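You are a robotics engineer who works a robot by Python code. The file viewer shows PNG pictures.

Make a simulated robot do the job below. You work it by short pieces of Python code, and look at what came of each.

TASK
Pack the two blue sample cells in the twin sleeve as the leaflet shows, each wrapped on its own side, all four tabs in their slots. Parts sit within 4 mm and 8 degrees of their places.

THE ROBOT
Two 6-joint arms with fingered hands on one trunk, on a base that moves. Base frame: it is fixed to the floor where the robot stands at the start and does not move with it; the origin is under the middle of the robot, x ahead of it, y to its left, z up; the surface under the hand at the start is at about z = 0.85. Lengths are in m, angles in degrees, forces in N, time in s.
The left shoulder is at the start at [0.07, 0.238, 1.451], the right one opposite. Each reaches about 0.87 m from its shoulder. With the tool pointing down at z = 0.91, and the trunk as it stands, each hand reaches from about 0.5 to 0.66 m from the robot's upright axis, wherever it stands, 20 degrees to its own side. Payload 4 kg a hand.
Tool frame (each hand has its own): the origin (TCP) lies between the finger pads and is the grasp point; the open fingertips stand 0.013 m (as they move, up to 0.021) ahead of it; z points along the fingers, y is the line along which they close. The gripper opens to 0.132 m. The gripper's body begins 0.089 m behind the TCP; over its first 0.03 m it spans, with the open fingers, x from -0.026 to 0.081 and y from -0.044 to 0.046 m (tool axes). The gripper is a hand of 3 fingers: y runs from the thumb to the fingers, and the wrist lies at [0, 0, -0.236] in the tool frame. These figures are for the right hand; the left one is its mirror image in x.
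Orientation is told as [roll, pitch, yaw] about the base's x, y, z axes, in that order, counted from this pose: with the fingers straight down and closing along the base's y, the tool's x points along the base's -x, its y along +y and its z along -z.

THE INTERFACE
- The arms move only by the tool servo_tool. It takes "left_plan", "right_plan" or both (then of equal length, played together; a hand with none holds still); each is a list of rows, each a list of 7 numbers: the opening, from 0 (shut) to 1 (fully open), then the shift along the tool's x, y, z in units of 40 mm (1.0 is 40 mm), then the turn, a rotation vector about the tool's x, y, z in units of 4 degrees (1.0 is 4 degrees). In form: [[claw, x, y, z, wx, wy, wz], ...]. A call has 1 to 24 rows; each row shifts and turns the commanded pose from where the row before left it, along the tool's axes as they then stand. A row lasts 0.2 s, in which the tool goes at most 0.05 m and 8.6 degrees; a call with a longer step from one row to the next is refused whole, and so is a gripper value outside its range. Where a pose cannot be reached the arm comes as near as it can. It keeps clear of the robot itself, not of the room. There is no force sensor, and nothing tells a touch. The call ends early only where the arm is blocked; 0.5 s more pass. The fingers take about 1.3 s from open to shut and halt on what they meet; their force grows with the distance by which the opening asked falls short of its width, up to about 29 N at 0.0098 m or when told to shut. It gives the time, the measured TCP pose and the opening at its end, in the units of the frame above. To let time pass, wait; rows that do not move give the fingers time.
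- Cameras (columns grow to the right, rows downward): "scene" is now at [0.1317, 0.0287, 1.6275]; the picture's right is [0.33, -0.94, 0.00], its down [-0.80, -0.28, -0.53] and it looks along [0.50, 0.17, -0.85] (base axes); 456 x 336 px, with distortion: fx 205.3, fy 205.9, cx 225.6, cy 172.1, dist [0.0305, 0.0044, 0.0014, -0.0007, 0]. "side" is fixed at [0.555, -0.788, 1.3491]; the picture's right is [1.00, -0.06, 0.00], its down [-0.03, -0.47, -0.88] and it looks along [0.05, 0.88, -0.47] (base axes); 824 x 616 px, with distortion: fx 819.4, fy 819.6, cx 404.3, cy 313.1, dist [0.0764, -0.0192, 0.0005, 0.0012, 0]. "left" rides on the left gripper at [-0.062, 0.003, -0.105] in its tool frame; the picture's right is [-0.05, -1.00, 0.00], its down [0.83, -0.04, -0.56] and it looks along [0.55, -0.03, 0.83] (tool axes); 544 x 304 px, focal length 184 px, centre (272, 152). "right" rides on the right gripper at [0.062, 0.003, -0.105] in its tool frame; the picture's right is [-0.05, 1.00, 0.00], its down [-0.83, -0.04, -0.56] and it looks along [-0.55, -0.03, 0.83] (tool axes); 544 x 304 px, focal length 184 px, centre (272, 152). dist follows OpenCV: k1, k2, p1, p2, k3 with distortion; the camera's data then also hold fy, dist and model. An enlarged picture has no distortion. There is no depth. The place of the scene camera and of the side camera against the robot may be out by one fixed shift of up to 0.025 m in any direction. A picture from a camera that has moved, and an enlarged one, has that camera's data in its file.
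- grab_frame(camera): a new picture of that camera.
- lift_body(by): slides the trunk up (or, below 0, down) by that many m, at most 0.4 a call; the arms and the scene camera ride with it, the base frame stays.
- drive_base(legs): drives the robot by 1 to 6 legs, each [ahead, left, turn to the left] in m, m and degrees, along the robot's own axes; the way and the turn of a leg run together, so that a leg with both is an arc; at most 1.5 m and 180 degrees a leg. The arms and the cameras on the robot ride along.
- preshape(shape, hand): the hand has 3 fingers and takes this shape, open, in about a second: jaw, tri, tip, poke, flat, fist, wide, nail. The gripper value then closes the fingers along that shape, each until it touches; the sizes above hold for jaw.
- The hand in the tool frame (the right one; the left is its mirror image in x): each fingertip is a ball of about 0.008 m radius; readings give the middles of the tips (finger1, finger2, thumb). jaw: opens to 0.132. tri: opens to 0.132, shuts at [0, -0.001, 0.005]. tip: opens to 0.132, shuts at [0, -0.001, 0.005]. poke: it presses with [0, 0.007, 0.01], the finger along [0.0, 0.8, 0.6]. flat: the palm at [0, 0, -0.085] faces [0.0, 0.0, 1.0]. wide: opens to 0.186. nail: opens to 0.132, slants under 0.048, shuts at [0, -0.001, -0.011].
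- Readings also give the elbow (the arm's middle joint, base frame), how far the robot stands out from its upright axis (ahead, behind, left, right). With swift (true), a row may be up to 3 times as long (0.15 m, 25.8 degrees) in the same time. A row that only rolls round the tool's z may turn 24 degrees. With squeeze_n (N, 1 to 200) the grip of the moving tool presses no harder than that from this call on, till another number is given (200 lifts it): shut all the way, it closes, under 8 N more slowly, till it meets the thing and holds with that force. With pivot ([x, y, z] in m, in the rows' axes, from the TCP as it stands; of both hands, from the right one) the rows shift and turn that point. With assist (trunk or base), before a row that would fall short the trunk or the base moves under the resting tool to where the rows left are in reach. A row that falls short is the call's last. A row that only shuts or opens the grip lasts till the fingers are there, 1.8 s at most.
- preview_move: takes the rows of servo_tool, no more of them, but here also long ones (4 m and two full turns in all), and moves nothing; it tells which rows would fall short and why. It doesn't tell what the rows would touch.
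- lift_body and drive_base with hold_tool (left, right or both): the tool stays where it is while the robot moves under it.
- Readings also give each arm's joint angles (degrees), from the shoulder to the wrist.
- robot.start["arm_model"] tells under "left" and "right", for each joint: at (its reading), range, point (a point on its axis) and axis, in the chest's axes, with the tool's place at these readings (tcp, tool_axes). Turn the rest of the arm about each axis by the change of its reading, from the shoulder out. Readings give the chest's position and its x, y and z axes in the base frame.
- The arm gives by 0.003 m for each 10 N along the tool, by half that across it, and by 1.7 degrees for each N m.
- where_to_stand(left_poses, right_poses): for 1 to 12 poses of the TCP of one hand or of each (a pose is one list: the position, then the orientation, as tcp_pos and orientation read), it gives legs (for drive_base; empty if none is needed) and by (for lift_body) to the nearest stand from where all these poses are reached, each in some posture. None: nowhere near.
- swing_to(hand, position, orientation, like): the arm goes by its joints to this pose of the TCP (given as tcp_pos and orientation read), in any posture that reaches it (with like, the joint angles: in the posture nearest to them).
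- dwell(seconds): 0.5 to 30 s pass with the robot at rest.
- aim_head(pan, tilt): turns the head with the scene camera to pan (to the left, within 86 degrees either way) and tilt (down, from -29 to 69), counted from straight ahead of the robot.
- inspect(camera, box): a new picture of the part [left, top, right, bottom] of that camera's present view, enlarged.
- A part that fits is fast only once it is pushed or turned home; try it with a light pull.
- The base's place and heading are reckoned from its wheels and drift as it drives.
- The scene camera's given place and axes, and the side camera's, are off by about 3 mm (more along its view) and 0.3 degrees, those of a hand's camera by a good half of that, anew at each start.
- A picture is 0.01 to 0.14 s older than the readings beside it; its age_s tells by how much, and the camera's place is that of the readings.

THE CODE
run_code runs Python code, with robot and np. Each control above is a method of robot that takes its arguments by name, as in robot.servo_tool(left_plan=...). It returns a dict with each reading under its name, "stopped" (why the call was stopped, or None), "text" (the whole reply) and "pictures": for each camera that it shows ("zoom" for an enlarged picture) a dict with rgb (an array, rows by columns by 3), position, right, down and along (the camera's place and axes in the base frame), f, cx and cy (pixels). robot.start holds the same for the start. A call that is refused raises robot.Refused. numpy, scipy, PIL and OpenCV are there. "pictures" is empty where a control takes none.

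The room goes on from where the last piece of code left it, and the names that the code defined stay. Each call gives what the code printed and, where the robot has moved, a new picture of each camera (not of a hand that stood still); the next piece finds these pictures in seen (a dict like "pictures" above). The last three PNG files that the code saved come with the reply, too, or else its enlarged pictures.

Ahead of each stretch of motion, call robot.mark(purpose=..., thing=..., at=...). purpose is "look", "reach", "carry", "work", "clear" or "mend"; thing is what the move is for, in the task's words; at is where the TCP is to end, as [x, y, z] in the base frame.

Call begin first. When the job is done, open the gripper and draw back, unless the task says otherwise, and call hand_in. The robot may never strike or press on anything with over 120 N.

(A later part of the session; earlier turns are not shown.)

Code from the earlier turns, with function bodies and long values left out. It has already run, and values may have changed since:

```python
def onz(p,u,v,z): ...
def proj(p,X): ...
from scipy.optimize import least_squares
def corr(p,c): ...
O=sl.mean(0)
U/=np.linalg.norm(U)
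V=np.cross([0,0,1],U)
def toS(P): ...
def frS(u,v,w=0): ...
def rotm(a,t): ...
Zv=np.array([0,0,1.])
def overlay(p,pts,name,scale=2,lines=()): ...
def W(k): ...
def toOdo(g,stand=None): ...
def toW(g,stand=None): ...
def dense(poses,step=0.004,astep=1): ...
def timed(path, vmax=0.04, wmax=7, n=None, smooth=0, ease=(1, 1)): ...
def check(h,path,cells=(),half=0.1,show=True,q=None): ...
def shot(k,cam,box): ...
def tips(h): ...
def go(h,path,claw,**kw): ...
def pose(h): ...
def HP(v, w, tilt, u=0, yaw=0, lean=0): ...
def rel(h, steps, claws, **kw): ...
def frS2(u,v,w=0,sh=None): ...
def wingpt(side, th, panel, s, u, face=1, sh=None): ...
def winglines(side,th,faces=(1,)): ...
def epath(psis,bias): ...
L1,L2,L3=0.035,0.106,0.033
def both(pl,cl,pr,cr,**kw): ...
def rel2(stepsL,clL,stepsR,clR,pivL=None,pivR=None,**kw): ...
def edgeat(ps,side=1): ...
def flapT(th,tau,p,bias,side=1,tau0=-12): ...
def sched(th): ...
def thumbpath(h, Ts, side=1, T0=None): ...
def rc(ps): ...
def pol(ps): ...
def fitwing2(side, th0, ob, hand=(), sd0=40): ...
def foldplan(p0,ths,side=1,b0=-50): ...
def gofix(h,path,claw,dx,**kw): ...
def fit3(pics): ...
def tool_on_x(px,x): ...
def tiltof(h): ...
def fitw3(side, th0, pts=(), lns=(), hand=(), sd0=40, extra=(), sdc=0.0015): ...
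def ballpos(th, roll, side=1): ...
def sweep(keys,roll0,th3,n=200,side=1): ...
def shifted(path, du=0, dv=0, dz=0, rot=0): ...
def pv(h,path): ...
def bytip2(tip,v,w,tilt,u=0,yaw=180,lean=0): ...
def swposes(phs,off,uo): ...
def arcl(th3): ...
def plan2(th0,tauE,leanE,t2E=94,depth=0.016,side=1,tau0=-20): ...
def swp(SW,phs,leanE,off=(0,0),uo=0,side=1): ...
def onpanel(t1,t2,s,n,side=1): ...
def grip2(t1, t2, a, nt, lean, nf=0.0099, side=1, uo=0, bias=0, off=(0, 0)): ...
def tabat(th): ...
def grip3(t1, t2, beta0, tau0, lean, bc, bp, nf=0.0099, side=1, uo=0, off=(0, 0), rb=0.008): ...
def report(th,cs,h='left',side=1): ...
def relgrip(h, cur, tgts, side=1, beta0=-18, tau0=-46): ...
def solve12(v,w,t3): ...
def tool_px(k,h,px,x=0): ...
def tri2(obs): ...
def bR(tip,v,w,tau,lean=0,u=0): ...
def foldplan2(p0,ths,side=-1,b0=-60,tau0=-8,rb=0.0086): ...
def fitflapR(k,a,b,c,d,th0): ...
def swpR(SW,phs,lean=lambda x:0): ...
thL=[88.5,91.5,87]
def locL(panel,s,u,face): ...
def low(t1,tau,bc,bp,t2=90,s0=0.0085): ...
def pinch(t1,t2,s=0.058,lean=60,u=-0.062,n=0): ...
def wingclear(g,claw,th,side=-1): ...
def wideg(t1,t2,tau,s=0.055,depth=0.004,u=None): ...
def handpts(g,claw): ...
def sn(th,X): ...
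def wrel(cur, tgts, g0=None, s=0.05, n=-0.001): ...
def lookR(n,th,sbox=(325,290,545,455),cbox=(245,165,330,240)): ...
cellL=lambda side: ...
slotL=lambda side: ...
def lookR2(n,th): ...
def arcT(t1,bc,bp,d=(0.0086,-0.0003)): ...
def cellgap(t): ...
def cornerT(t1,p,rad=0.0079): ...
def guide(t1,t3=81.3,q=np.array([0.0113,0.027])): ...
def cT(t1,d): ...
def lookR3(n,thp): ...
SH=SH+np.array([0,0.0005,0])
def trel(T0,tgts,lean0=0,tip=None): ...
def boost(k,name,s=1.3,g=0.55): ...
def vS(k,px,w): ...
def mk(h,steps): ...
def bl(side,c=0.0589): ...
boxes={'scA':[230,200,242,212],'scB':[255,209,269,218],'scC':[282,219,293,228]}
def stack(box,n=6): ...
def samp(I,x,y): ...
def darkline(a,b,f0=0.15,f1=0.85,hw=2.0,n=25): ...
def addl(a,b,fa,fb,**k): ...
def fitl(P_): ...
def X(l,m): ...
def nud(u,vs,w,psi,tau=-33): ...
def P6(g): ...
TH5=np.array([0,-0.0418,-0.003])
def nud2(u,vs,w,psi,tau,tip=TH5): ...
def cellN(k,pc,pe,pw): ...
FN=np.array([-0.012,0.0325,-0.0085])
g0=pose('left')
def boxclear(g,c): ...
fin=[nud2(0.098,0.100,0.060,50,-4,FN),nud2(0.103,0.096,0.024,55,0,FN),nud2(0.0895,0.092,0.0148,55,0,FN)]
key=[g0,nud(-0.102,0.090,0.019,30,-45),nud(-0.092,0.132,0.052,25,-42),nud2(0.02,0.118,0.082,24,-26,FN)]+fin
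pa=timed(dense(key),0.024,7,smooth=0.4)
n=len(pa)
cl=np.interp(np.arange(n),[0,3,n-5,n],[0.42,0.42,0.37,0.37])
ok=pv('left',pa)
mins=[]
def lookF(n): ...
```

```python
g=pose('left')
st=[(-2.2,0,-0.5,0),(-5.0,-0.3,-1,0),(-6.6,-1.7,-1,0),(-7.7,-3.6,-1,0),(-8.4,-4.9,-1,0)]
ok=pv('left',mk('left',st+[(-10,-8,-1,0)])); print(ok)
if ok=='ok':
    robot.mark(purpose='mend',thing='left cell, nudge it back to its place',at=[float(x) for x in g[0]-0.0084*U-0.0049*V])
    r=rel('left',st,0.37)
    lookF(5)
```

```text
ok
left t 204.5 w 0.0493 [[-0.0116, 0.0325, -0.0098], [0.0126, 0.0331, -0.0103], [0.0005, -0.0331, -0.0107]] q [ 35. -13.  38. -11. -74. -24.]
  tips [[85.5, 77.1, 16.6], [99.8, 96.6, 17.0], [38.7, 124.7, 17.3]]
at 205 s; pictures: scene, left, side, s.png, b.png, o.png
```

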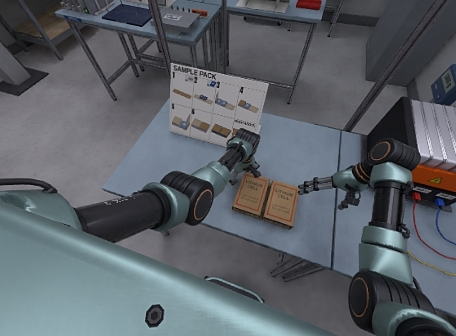

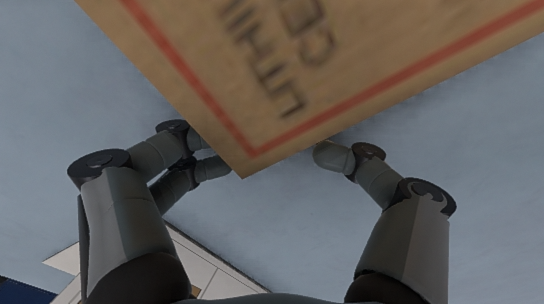

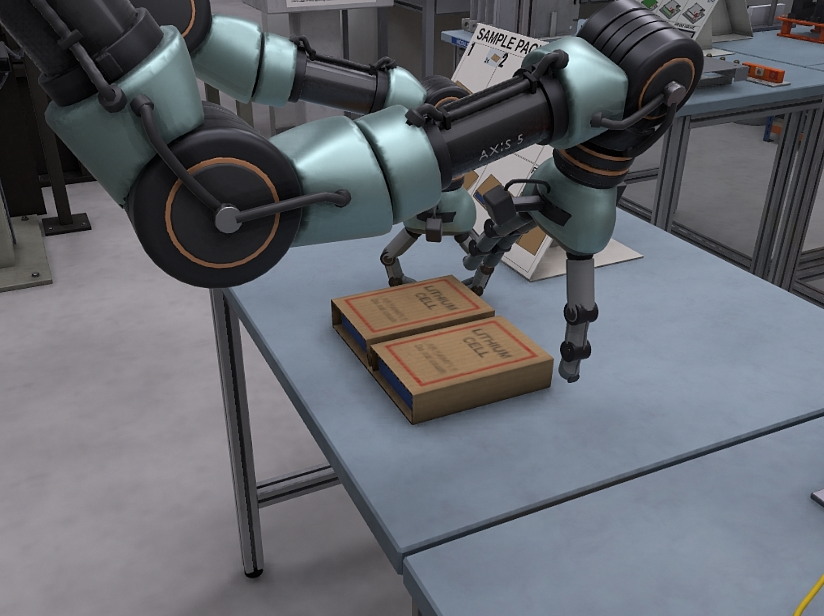

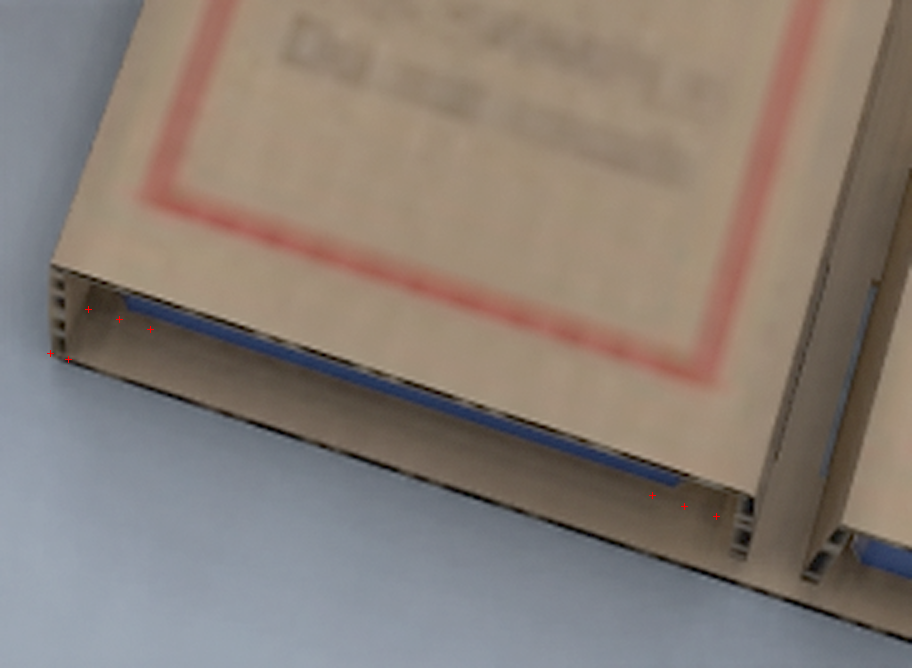

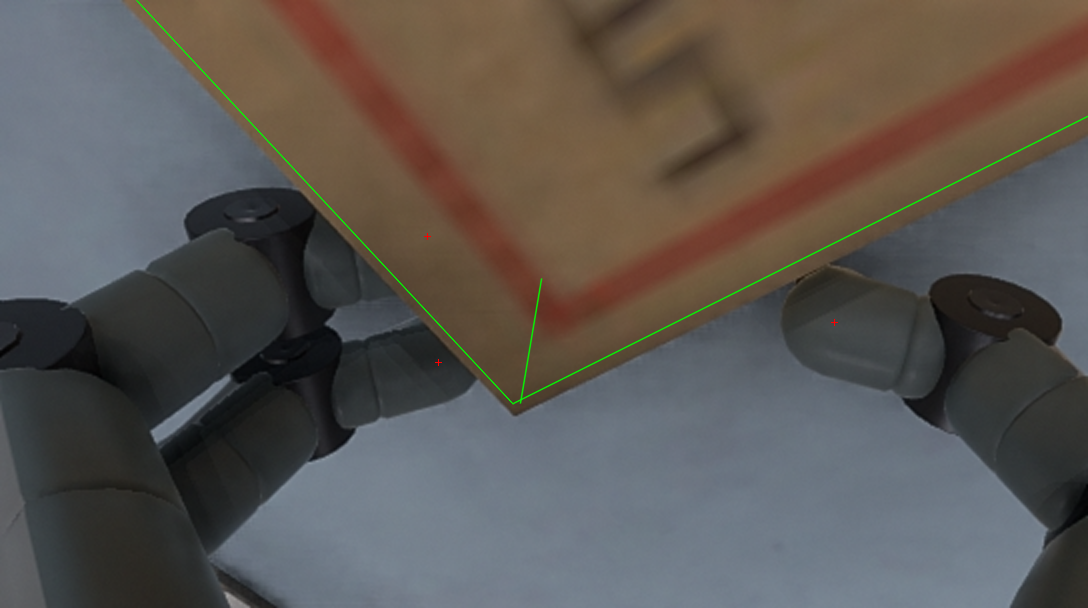

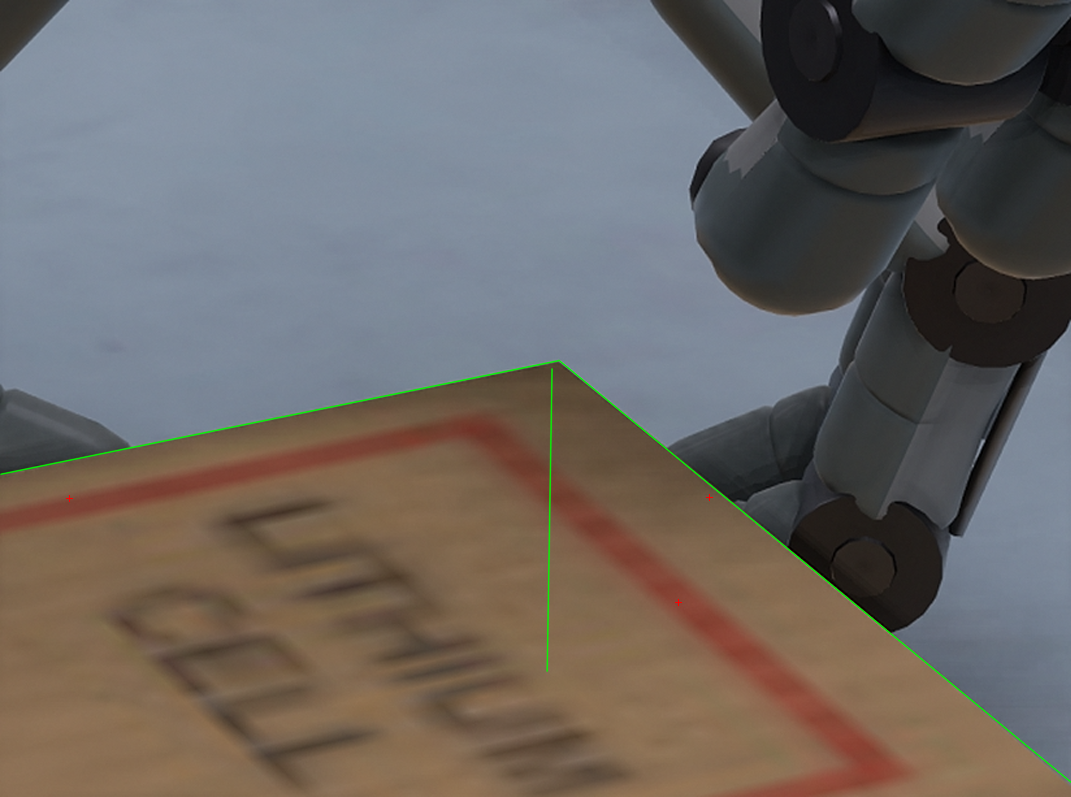

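```python
g=pose('left')
st=[(-0.8,-1.1,-0.3,0),(-1.9,-2.9,-0.5,0),(-2.5,-4.0,-0.5,0)]
ok=pv('left',mk('left',st+[(-4,-6,-1,0)])); print(ok)
if ok=='ok':
    robot.mark(purpose='mend',thing='left cell, nudge it back to its place',at=[float(x) for x in g[0]-0.0025*U-0.004*V])
    r=rel('left',st,0.37)
    lookF(6)
```

```text
ok
left t 205.6 w 0.0497 [[-0.0123, 0.0331, -0.009], [0.0126, 0.0331, -0.0103], [0.0005, -0.0331, -0.0107]] q [ 34. -14.  39. -11. -74. -24.]
  tips [[81.4, 70.4, 14.3], [95.6, 90.9, 15.4], [34.3, 118.7, 15.6]]
at 206 s; pictures: scene, left, side, s.png, b.png, o.png
```

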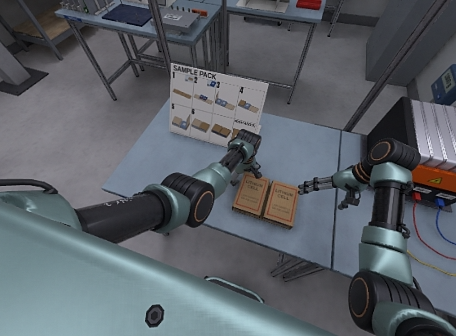

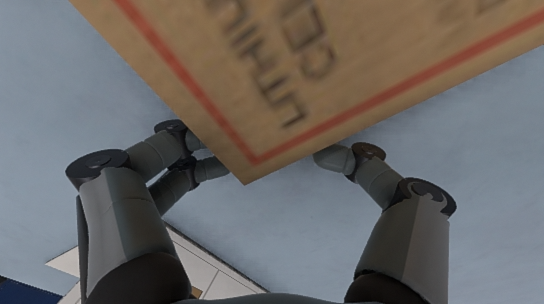

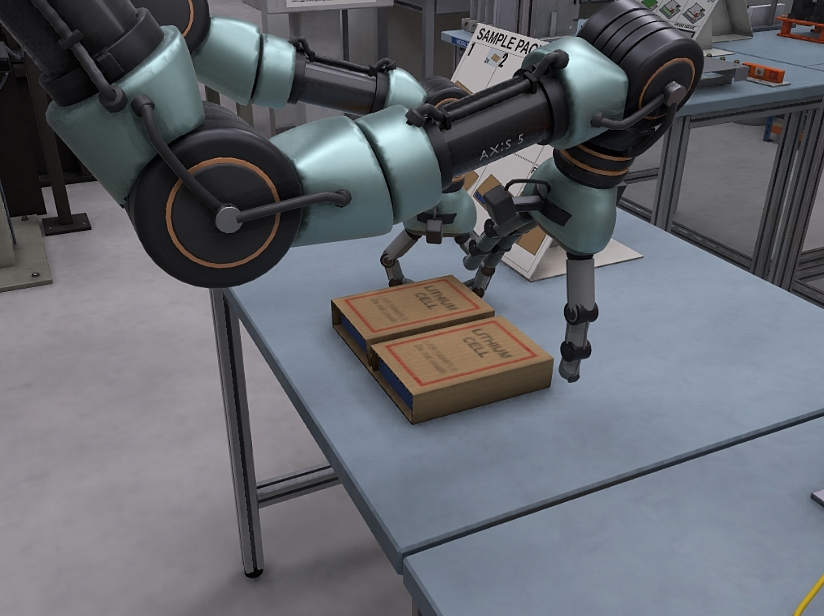

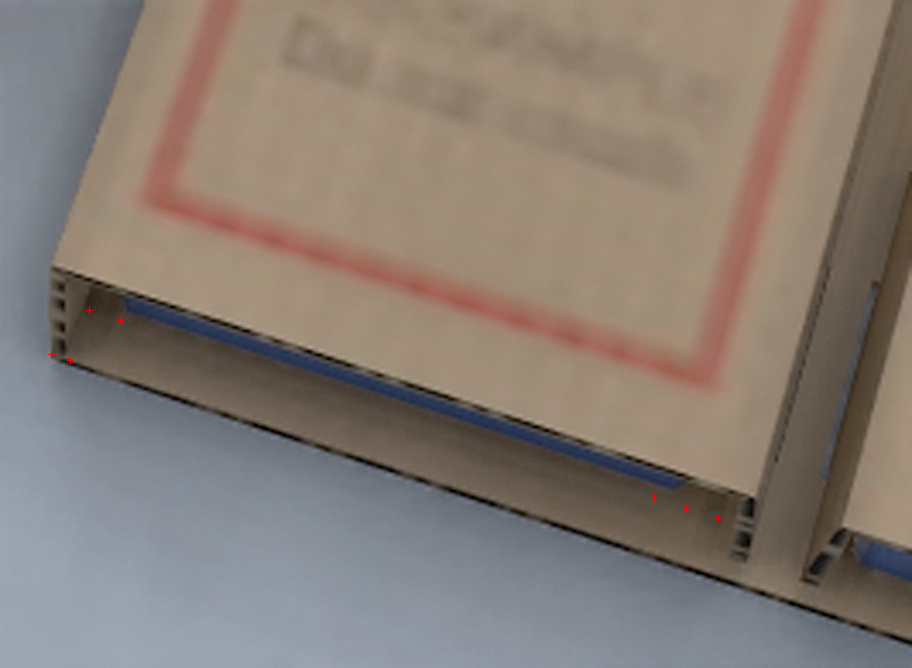

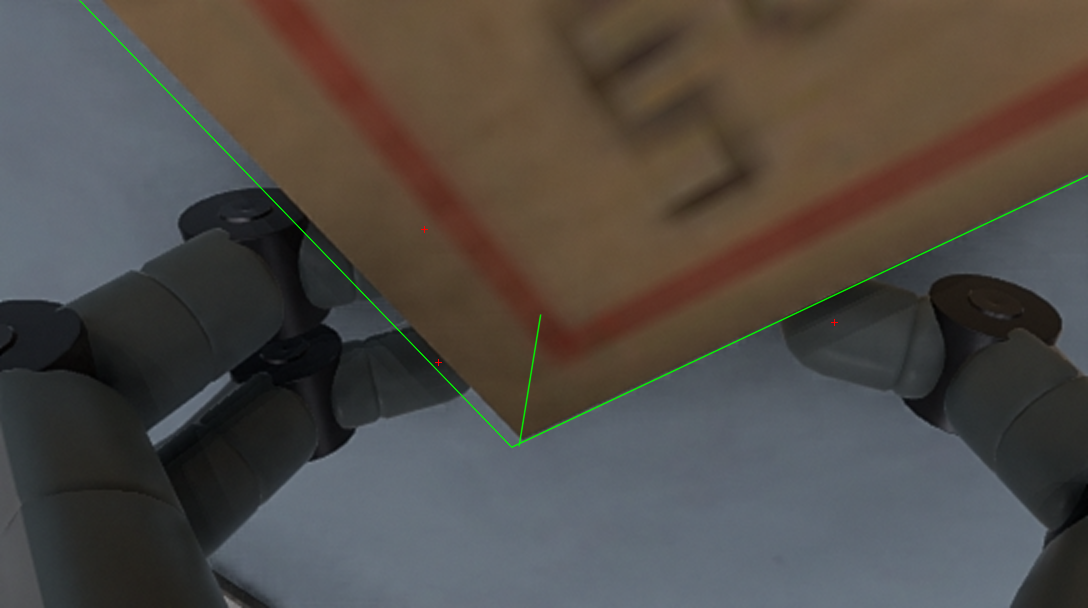

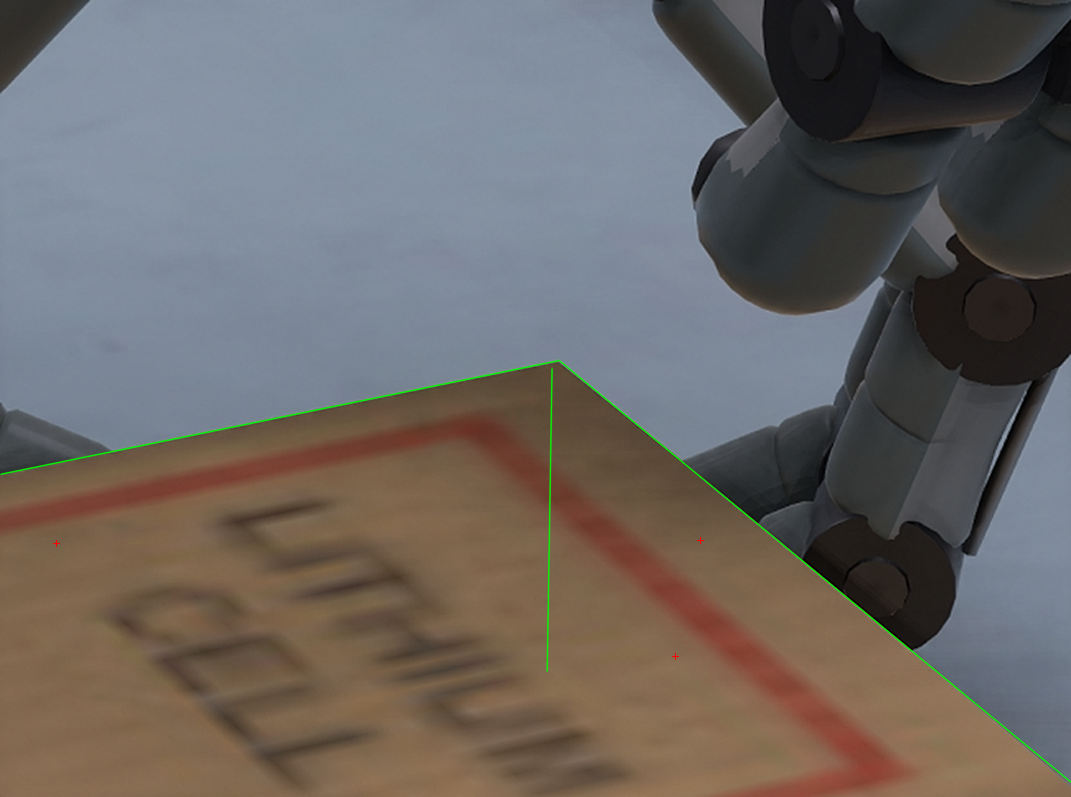

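```python
k='lN6'; p=W(k)
def res(x):
    q=corr(p,np.r_[x,0,0,0]); r=[proj(q,wingpt(1,thL,2,0,0.082,-1))[0]*2-np.array([524,439])]
    for fa,fb,px in[((2,0,0.082,-1),(2,L2,0.082,-1),(104,0)),((2,0,0.082,-1),(2,0,-0.082,-1),(1088,174))]:
        a,b=proj(q,[wingpt(1,thL,*fa),wingpt(1,thL,*fa)*0.8+0.2*wingpt(1,thL,*fb)])*2; d=(b-a)/np.linalg.norm(b-a); e=np.array(px)-a; r.append([d[0]*e[1]-d[1]*e[0]])
    return np.concatenate(r+[x/0.0015])
s=least_squares(res,np.zeros(3),x_scale=0.001); print('hand shift',np.round(toS(O+s.x)*1000,1),np.round(s.fun,1))
pc=corr(p,np.r_[s.x,0,0,0])
def tri(obs):
    return least_squares(lambda X:np.concatenate([proj(q,X)[0]-np.array(px) for q,px in obs]),frS(0.09,0.07,0.03),x_scale=0.001)
t=tri([(pc,(245/2,210/2)),(W('sideN6'),(876/1.3,587/1.3))]); Xs=lambda X:np.round((toS(X)-[SH[0]+0.0004,SH[1],0])*1000,1)
print('DIP face',Xs(t.x),np.round(t.fun,1),'tips',[Xs(x+s.x) for x in tips('left')])
print('DIP radius',68/1.3/W('sideN6')['f']*((t.x-W('sideN6')['position'])@W('sideN6')['along'])*1000)
```

```text
hand shift [ 1.7 -0.4  0.9] [-1.   1.4 -1.   0.3  1.1  0.2  0.6]
DIP face [93.1 65.  27.9] [ 0.9 -0.7  0.5 -0.4] tips [array([82.2, 82.9, 15.2]), array([ 96.4, 103.3,  16.3]), array([ 35.1, 131.2,  16.4])]
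DIP radius 6.8590783244767275
at 206 s; pictures: none, as the robot has not moved
```

```python
g=pose('left')
st=[(-0.9,-1.0,0,0),(-2.0,-2.4,0,0),(-2.7,-3.3,0,0)]
ok=pv('left',mk('left',st+[(-4,-5,-1,0)])); print(ok)
if ok=='ok':
    robot.mark(purpose='mend',thing='left cell, nudge it back to its place',at=[float(x) for x in g[0]-0.0027*U-0.0033*V])
    r=rel('left',st,0.37)
    lookF(7)
```

```text
ok
left t 206.5 w 0.0496 [[-0.0123, 0.0331, -0.009], [0.0126, 0.0331, -0.0103], [0.0005, -0.0331, -0.0107]] q [ 34. -14.  40. -12. -74. -24.]
  tips [[79.1, 67.8, 14.0], [93.3, 88.3, 15.1], [32.1, 116.1, 15.3]]
at 207 s; pictures: scene, left, side, s.png, b.png, o.png
```

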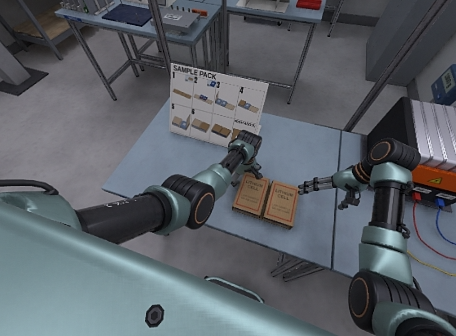

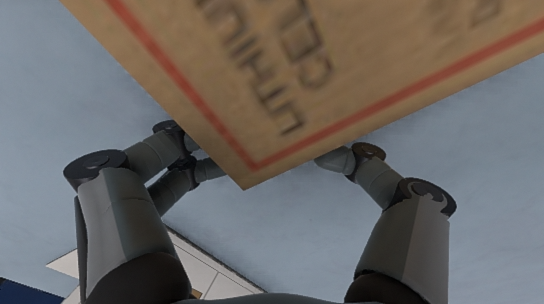

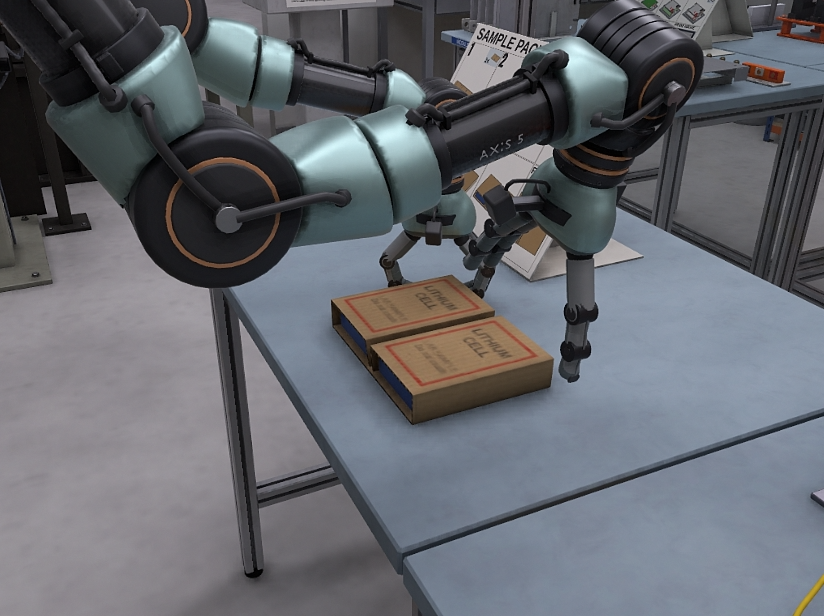

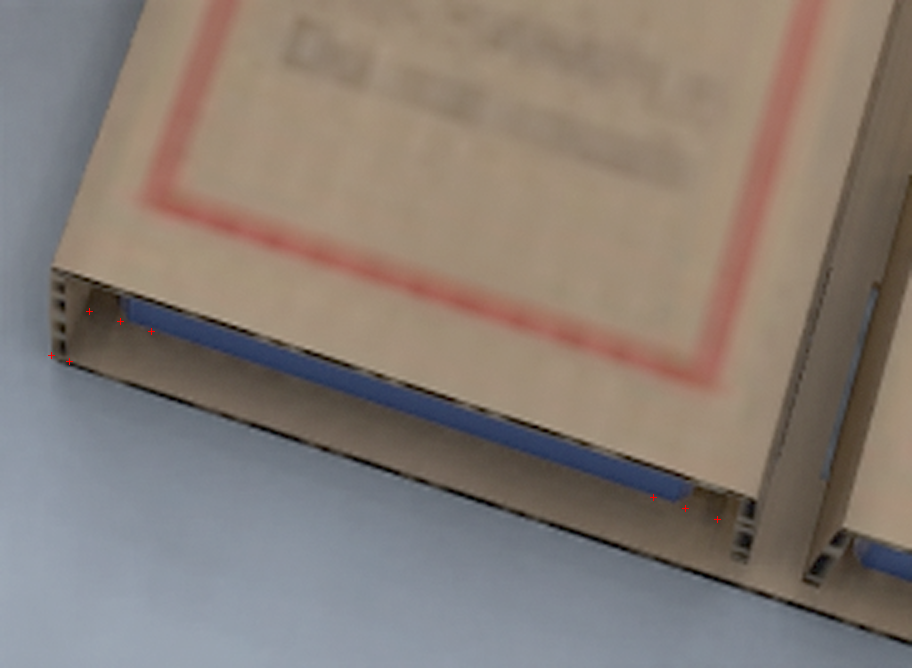

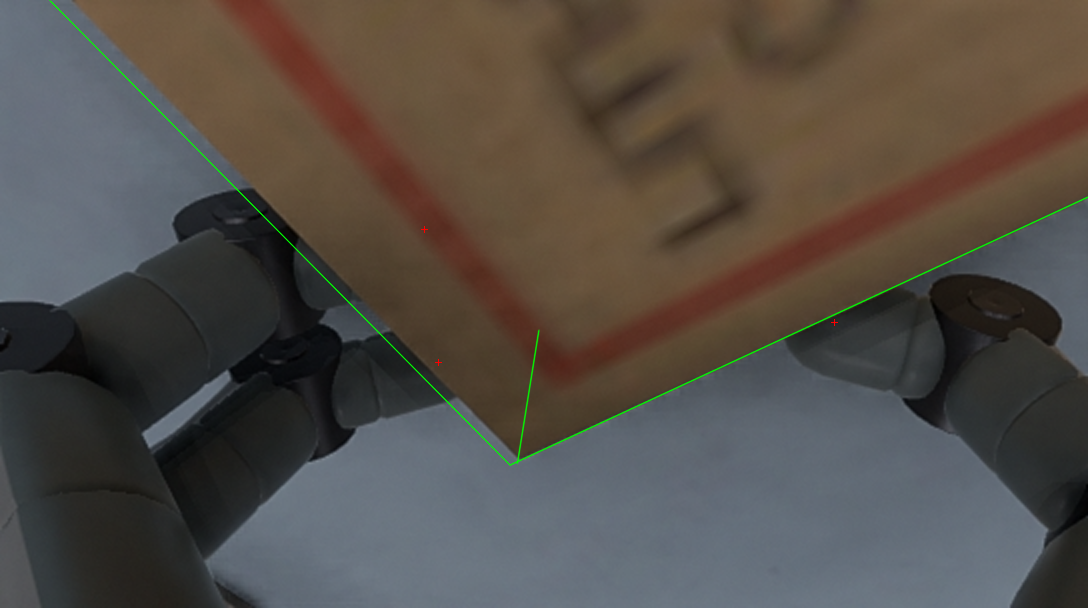

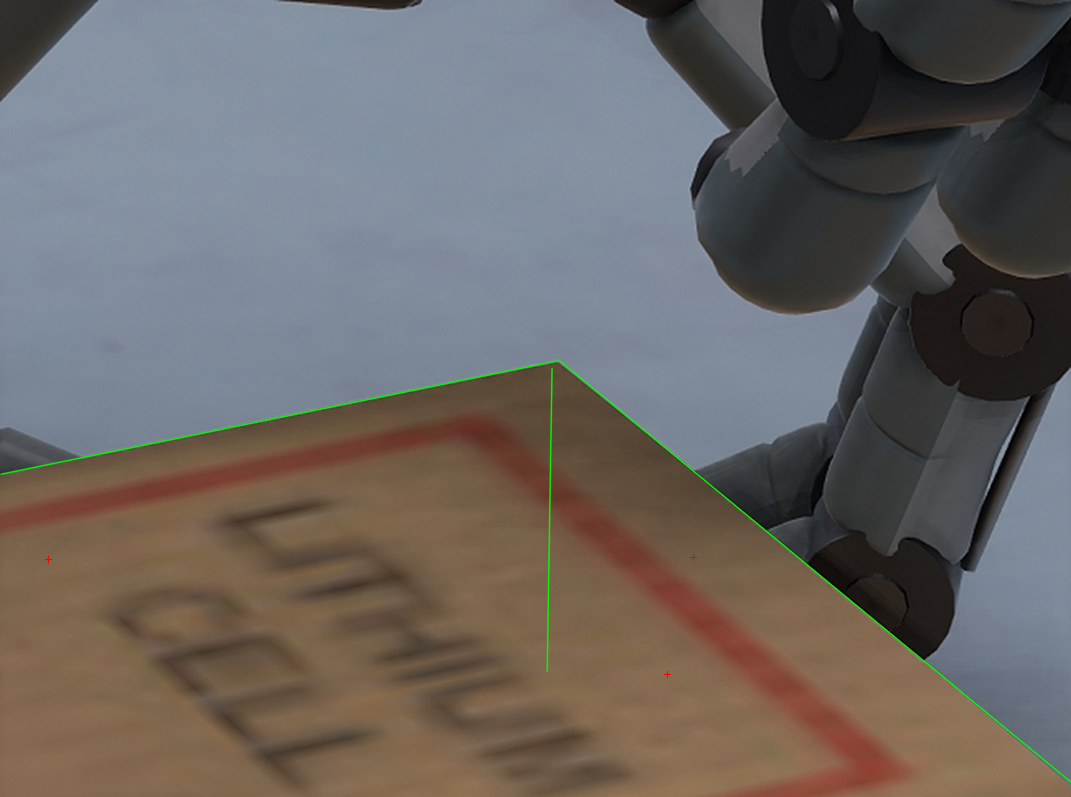

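```python
g=pose('left')
st=[(-0.5,-0.8,0,0),(-1.1,-1.8,0,0),(-1.4,-2.3,0,0)]
robot.mark(purpose='mend',thing='left cell, nudge it back to its place',at=[float(x) for x in g[0]-0.0014*U-0.0023*V])
r=rel('left',st,0.37)
def lookC():
    marks=[frS2(-.074,s*x,0.002) for s in(1,-1) for x in(.010,.015,.020,.100,.105,.110)]+[frS2(-.082,s*x,0) for s in(1,-1) for x in(.1105,.1135)]
    for (k,b),nm in zip(boxes.items(),('s.png','b.png','o.png')):
        shot(k,'scene',b); p=dict(W(k)); p['rgb']=(255*(p['rgb']/255.)**0.55).astype(np.uint8); overlay(p,marks,nm,2,[])
lookC()
```

```text
left t 207.3 w 0.0496 [[-0.0123, 0.0331, -0.009], [0.0126, 0.0331, -0.0103], [0.0005, -0.0331, -0.0107]] q [ 34. -14.  40. -12. -74. -24.]
  tips [[78.5, 65.9, 14.9], [92.7, 86.4, 16.1], [31.4, 114.3, 16.3]]
at 207 s; pictures: scene, side, s.png, b.png, o.png
```

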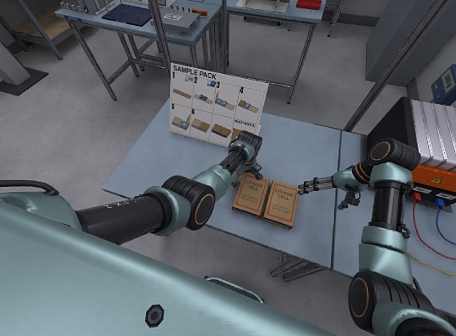

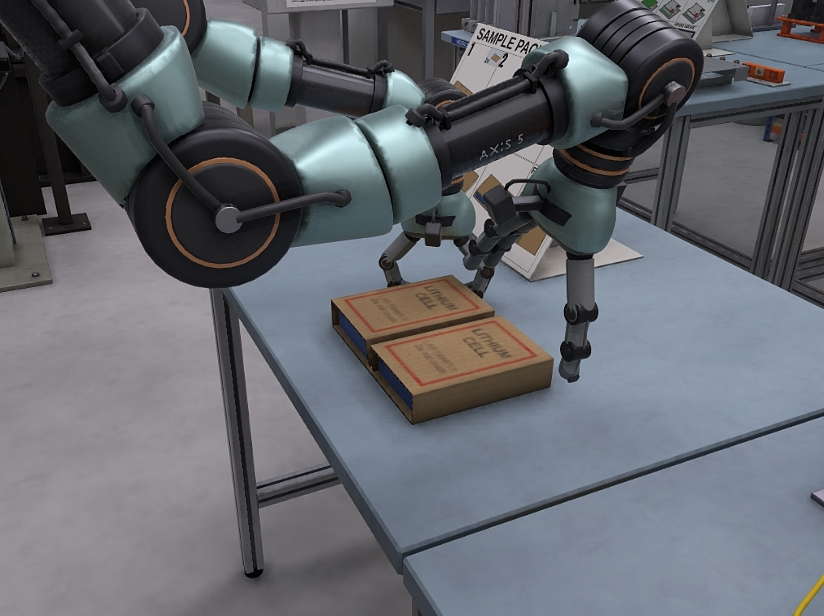

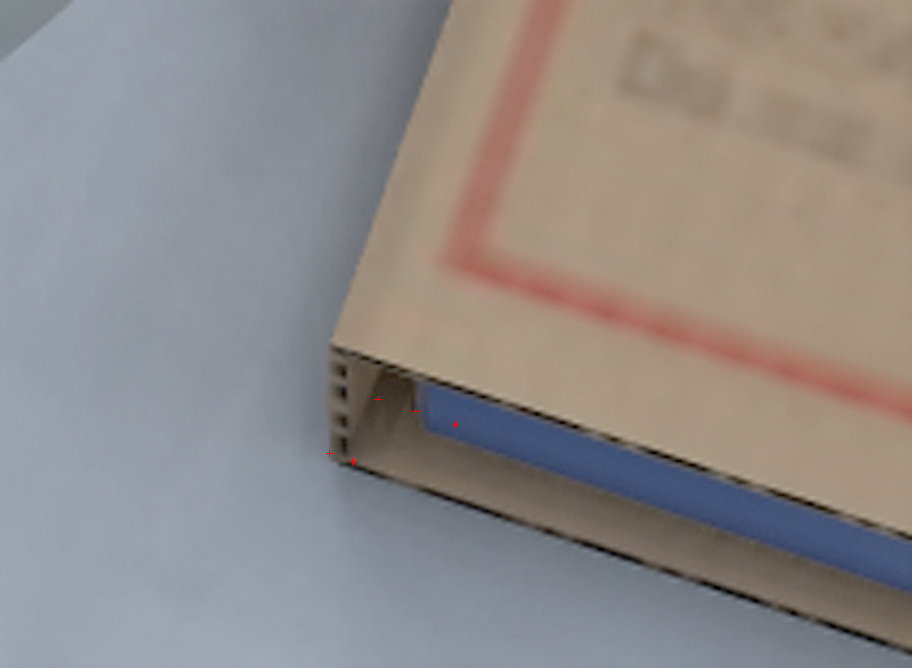

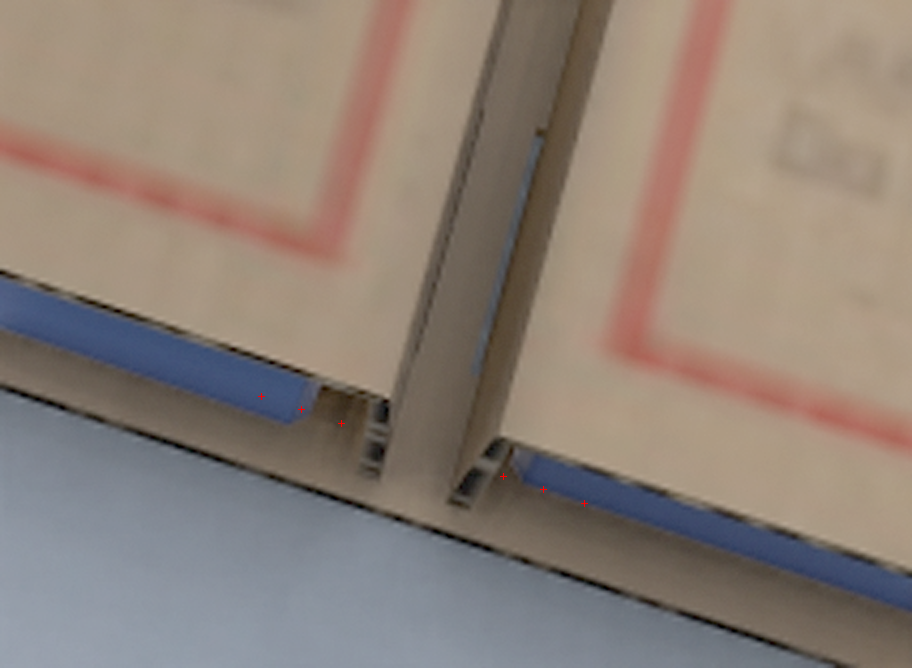

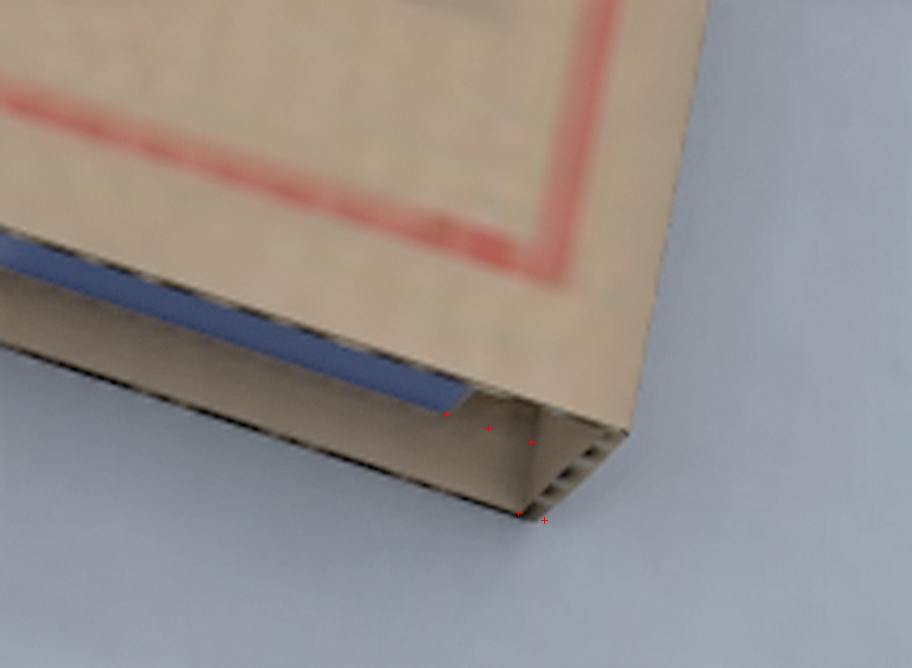

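```python
def sl(k,px,w=0.002):
    X=toS(onz(W(k),px[0]/2,px[1]/2,O[2]+w))-[SH[0],SH[1],0]; c,s=np.cos(SH[2]),np.sin(SH[2]); return np.round(np.array([c*X[0]+s*X[1],-s*X[0]+c*X[1]])*1000,1)
print('left',sl('scA',(426,431)),sl('scB',(292,423)),'right',sl('scB',(525,483)),sl('scC',(447,412)))
st=[(5,2.5,0,0),(15,8,2,0),(22,14,14,-1),(22,22,38,-3),(14,32,64,-6),(2,42,86,-9),(-8,49,99,-11),(-12,52,104,-12)]
pl=mk('left',st); cl=[0.37,0.37,0.38,0.5,0.66,0.83,1,1]
ok=pv('left',pl); print(ok,[min(boxclear(g,c)) for g,c in zip(pl,cl)]); check('left',pl[2:])
if ok=='ok':
    robot.mark(purpose='clear',thing='packed twin sleeve',at=[float(x) for x in pl[-1][0]])
    r=go('left',pl,cl)
    shot('side160','side',[320,270,570,440]); overlay(W('side160'),[],'s.png',1.3,[])
    shot('sc160','scene',[225,168,305,238]); boost('sc160','b.png',2,0.75)
    shot('scB','scene',boxes['scB']); boost('scB','o.png',2,0.6)
```

```text
left [-76. 103.] [-76.   15.7] right [-73.9 -12.7] [ -73.7 -100. ]
ok [1, 11, 19, 31, 54, 76, 91, 95]
[ 80 109  20] [ 40 -12  32  -8 -73 -25] 11  {'table': 0.099, 'leaf': 0.133, 'fing': 0.008}
[ 80 117  44] [ 36 -11  44  -5 -80 -27] 12  {'table': 0.122, 'leaf': 0.144, 'fing': 0.03}
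[ 72 127  70] [ 32  -9  56  -2 -88 -30] 14  {'table': 0.148, 'leaf': 0.164, 'fing': 0.052}
[ 60 137  92] [ 28  -7  66   3 -94 -31] 16  {'table': 0.169, 'leaf': 0.184, 'fing': 0.071}
[ 50 144 105] [ 26  -6  72   6 -97 -31] 17  {'table': 0.181, 'leaf': 0.199, 'fing': 0.082}
[ 46 147 110] [ 25  -5  74   8 -98 -31] 17  {'table': 0.186, 'leaf': 0.204, 'fing': 0.085}
left t 209.3 S [ 44.4 144.7 108.7] err [-2.  -2.2 -1. ] [ 0.1 -0.2  0.1] w 0.1251 q [ 24.  -6.  76.   7. -99. -31.]
  tips [[97.4, 93.8, 114.7], [110.7, 113.0, 110.3], [-15.5, 183.9, 94.8]]
at 209 s; pictures: scene, left, side, s.png, b.png, o.png
```

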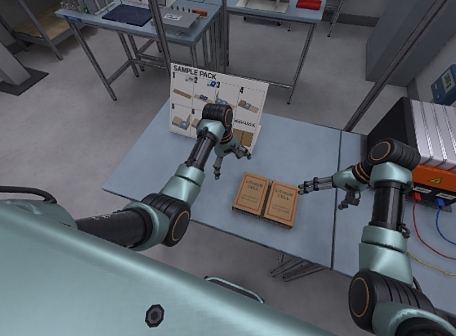

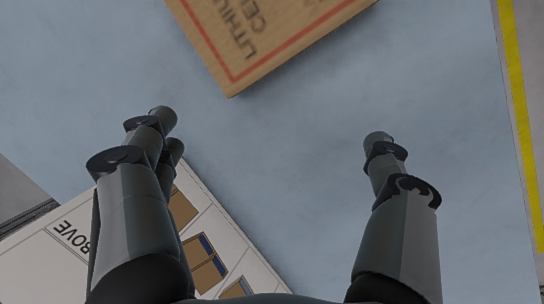

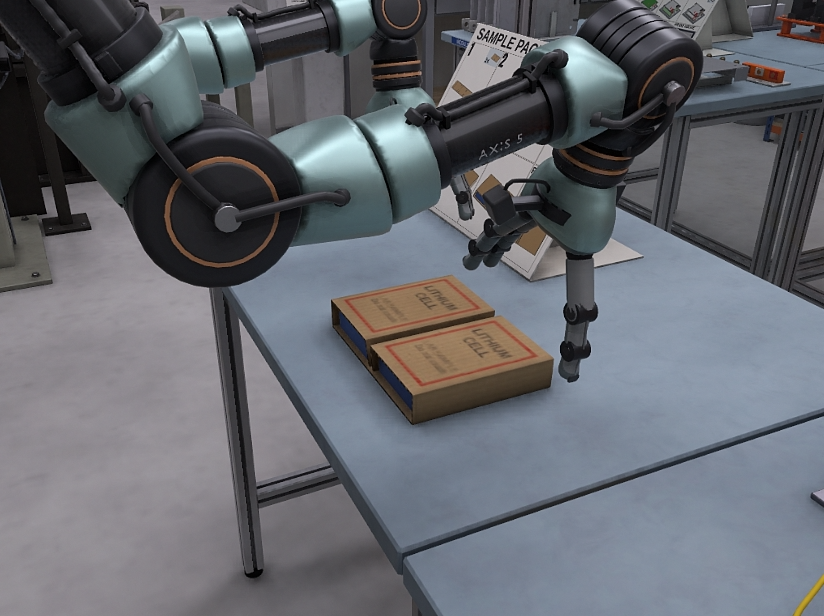

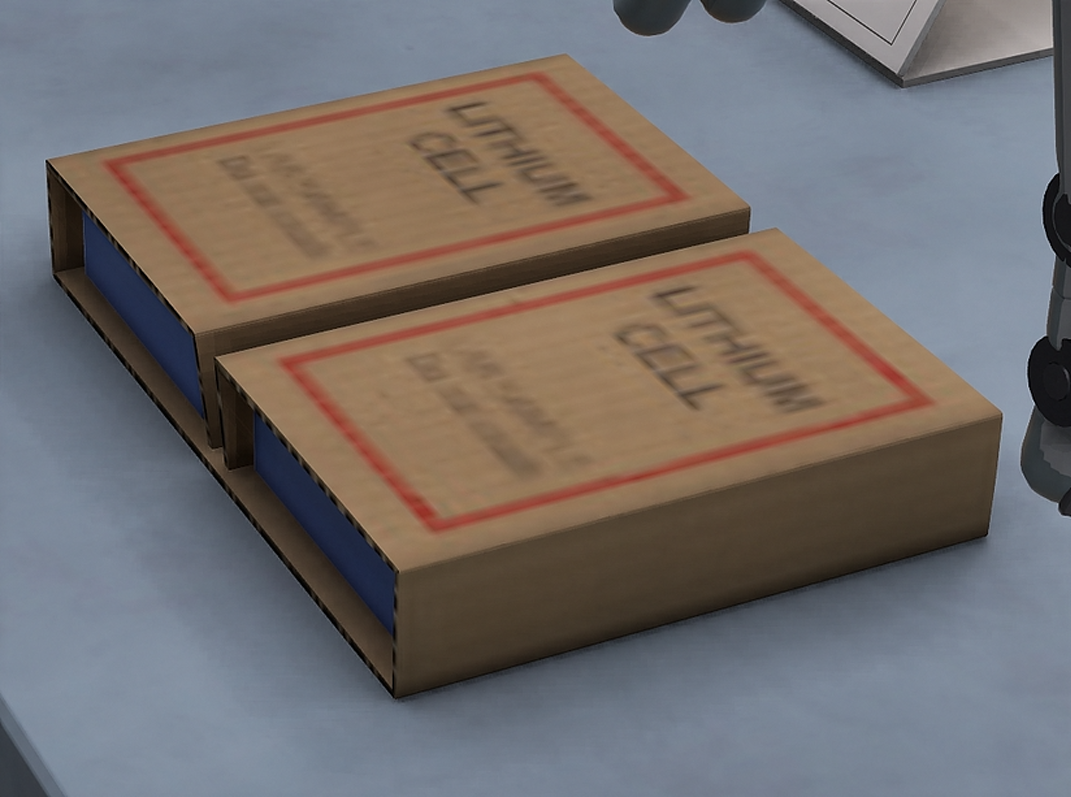

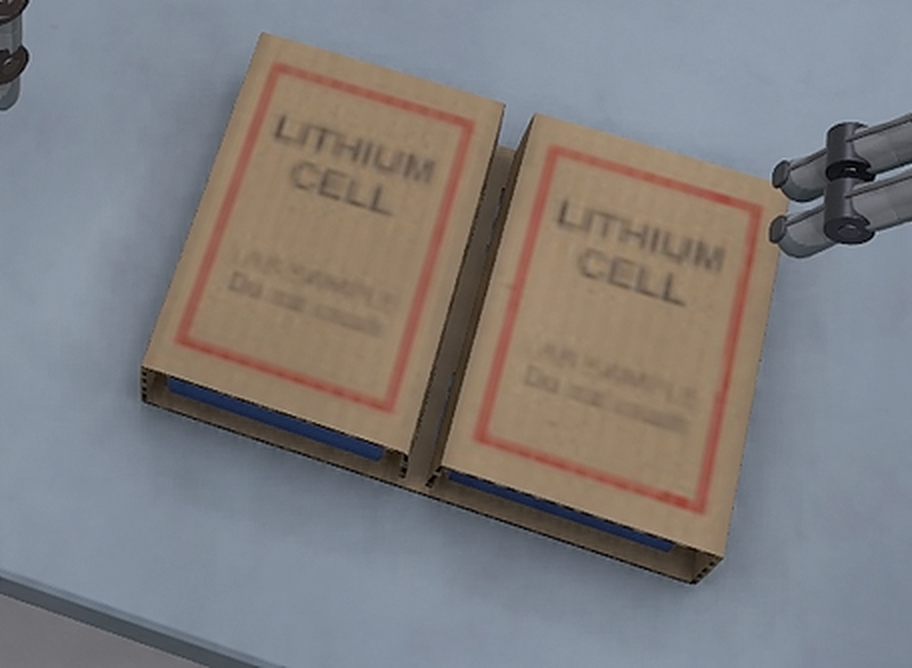

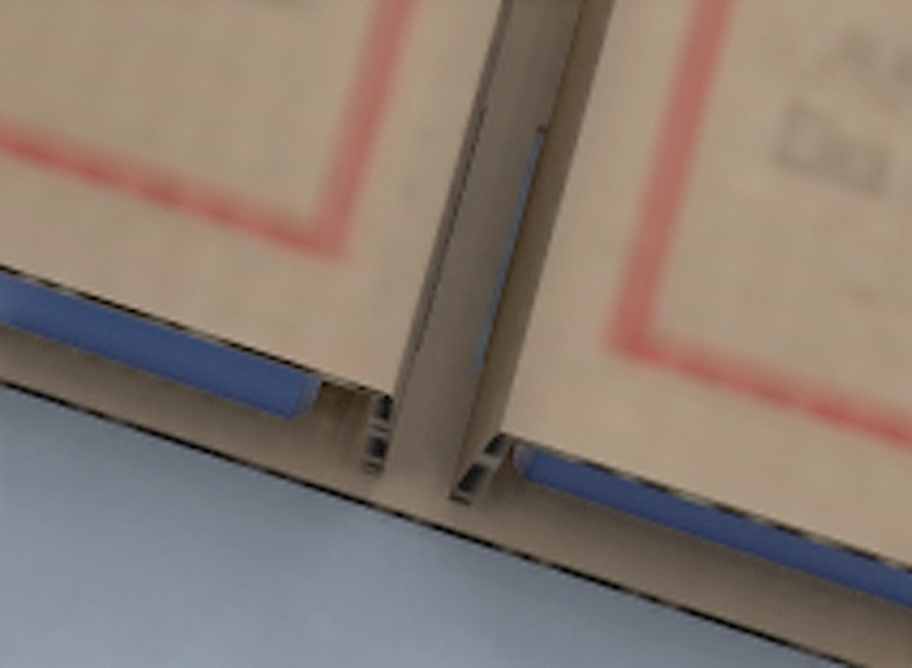

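Request:
hand_in()

```text
Handed in.
```

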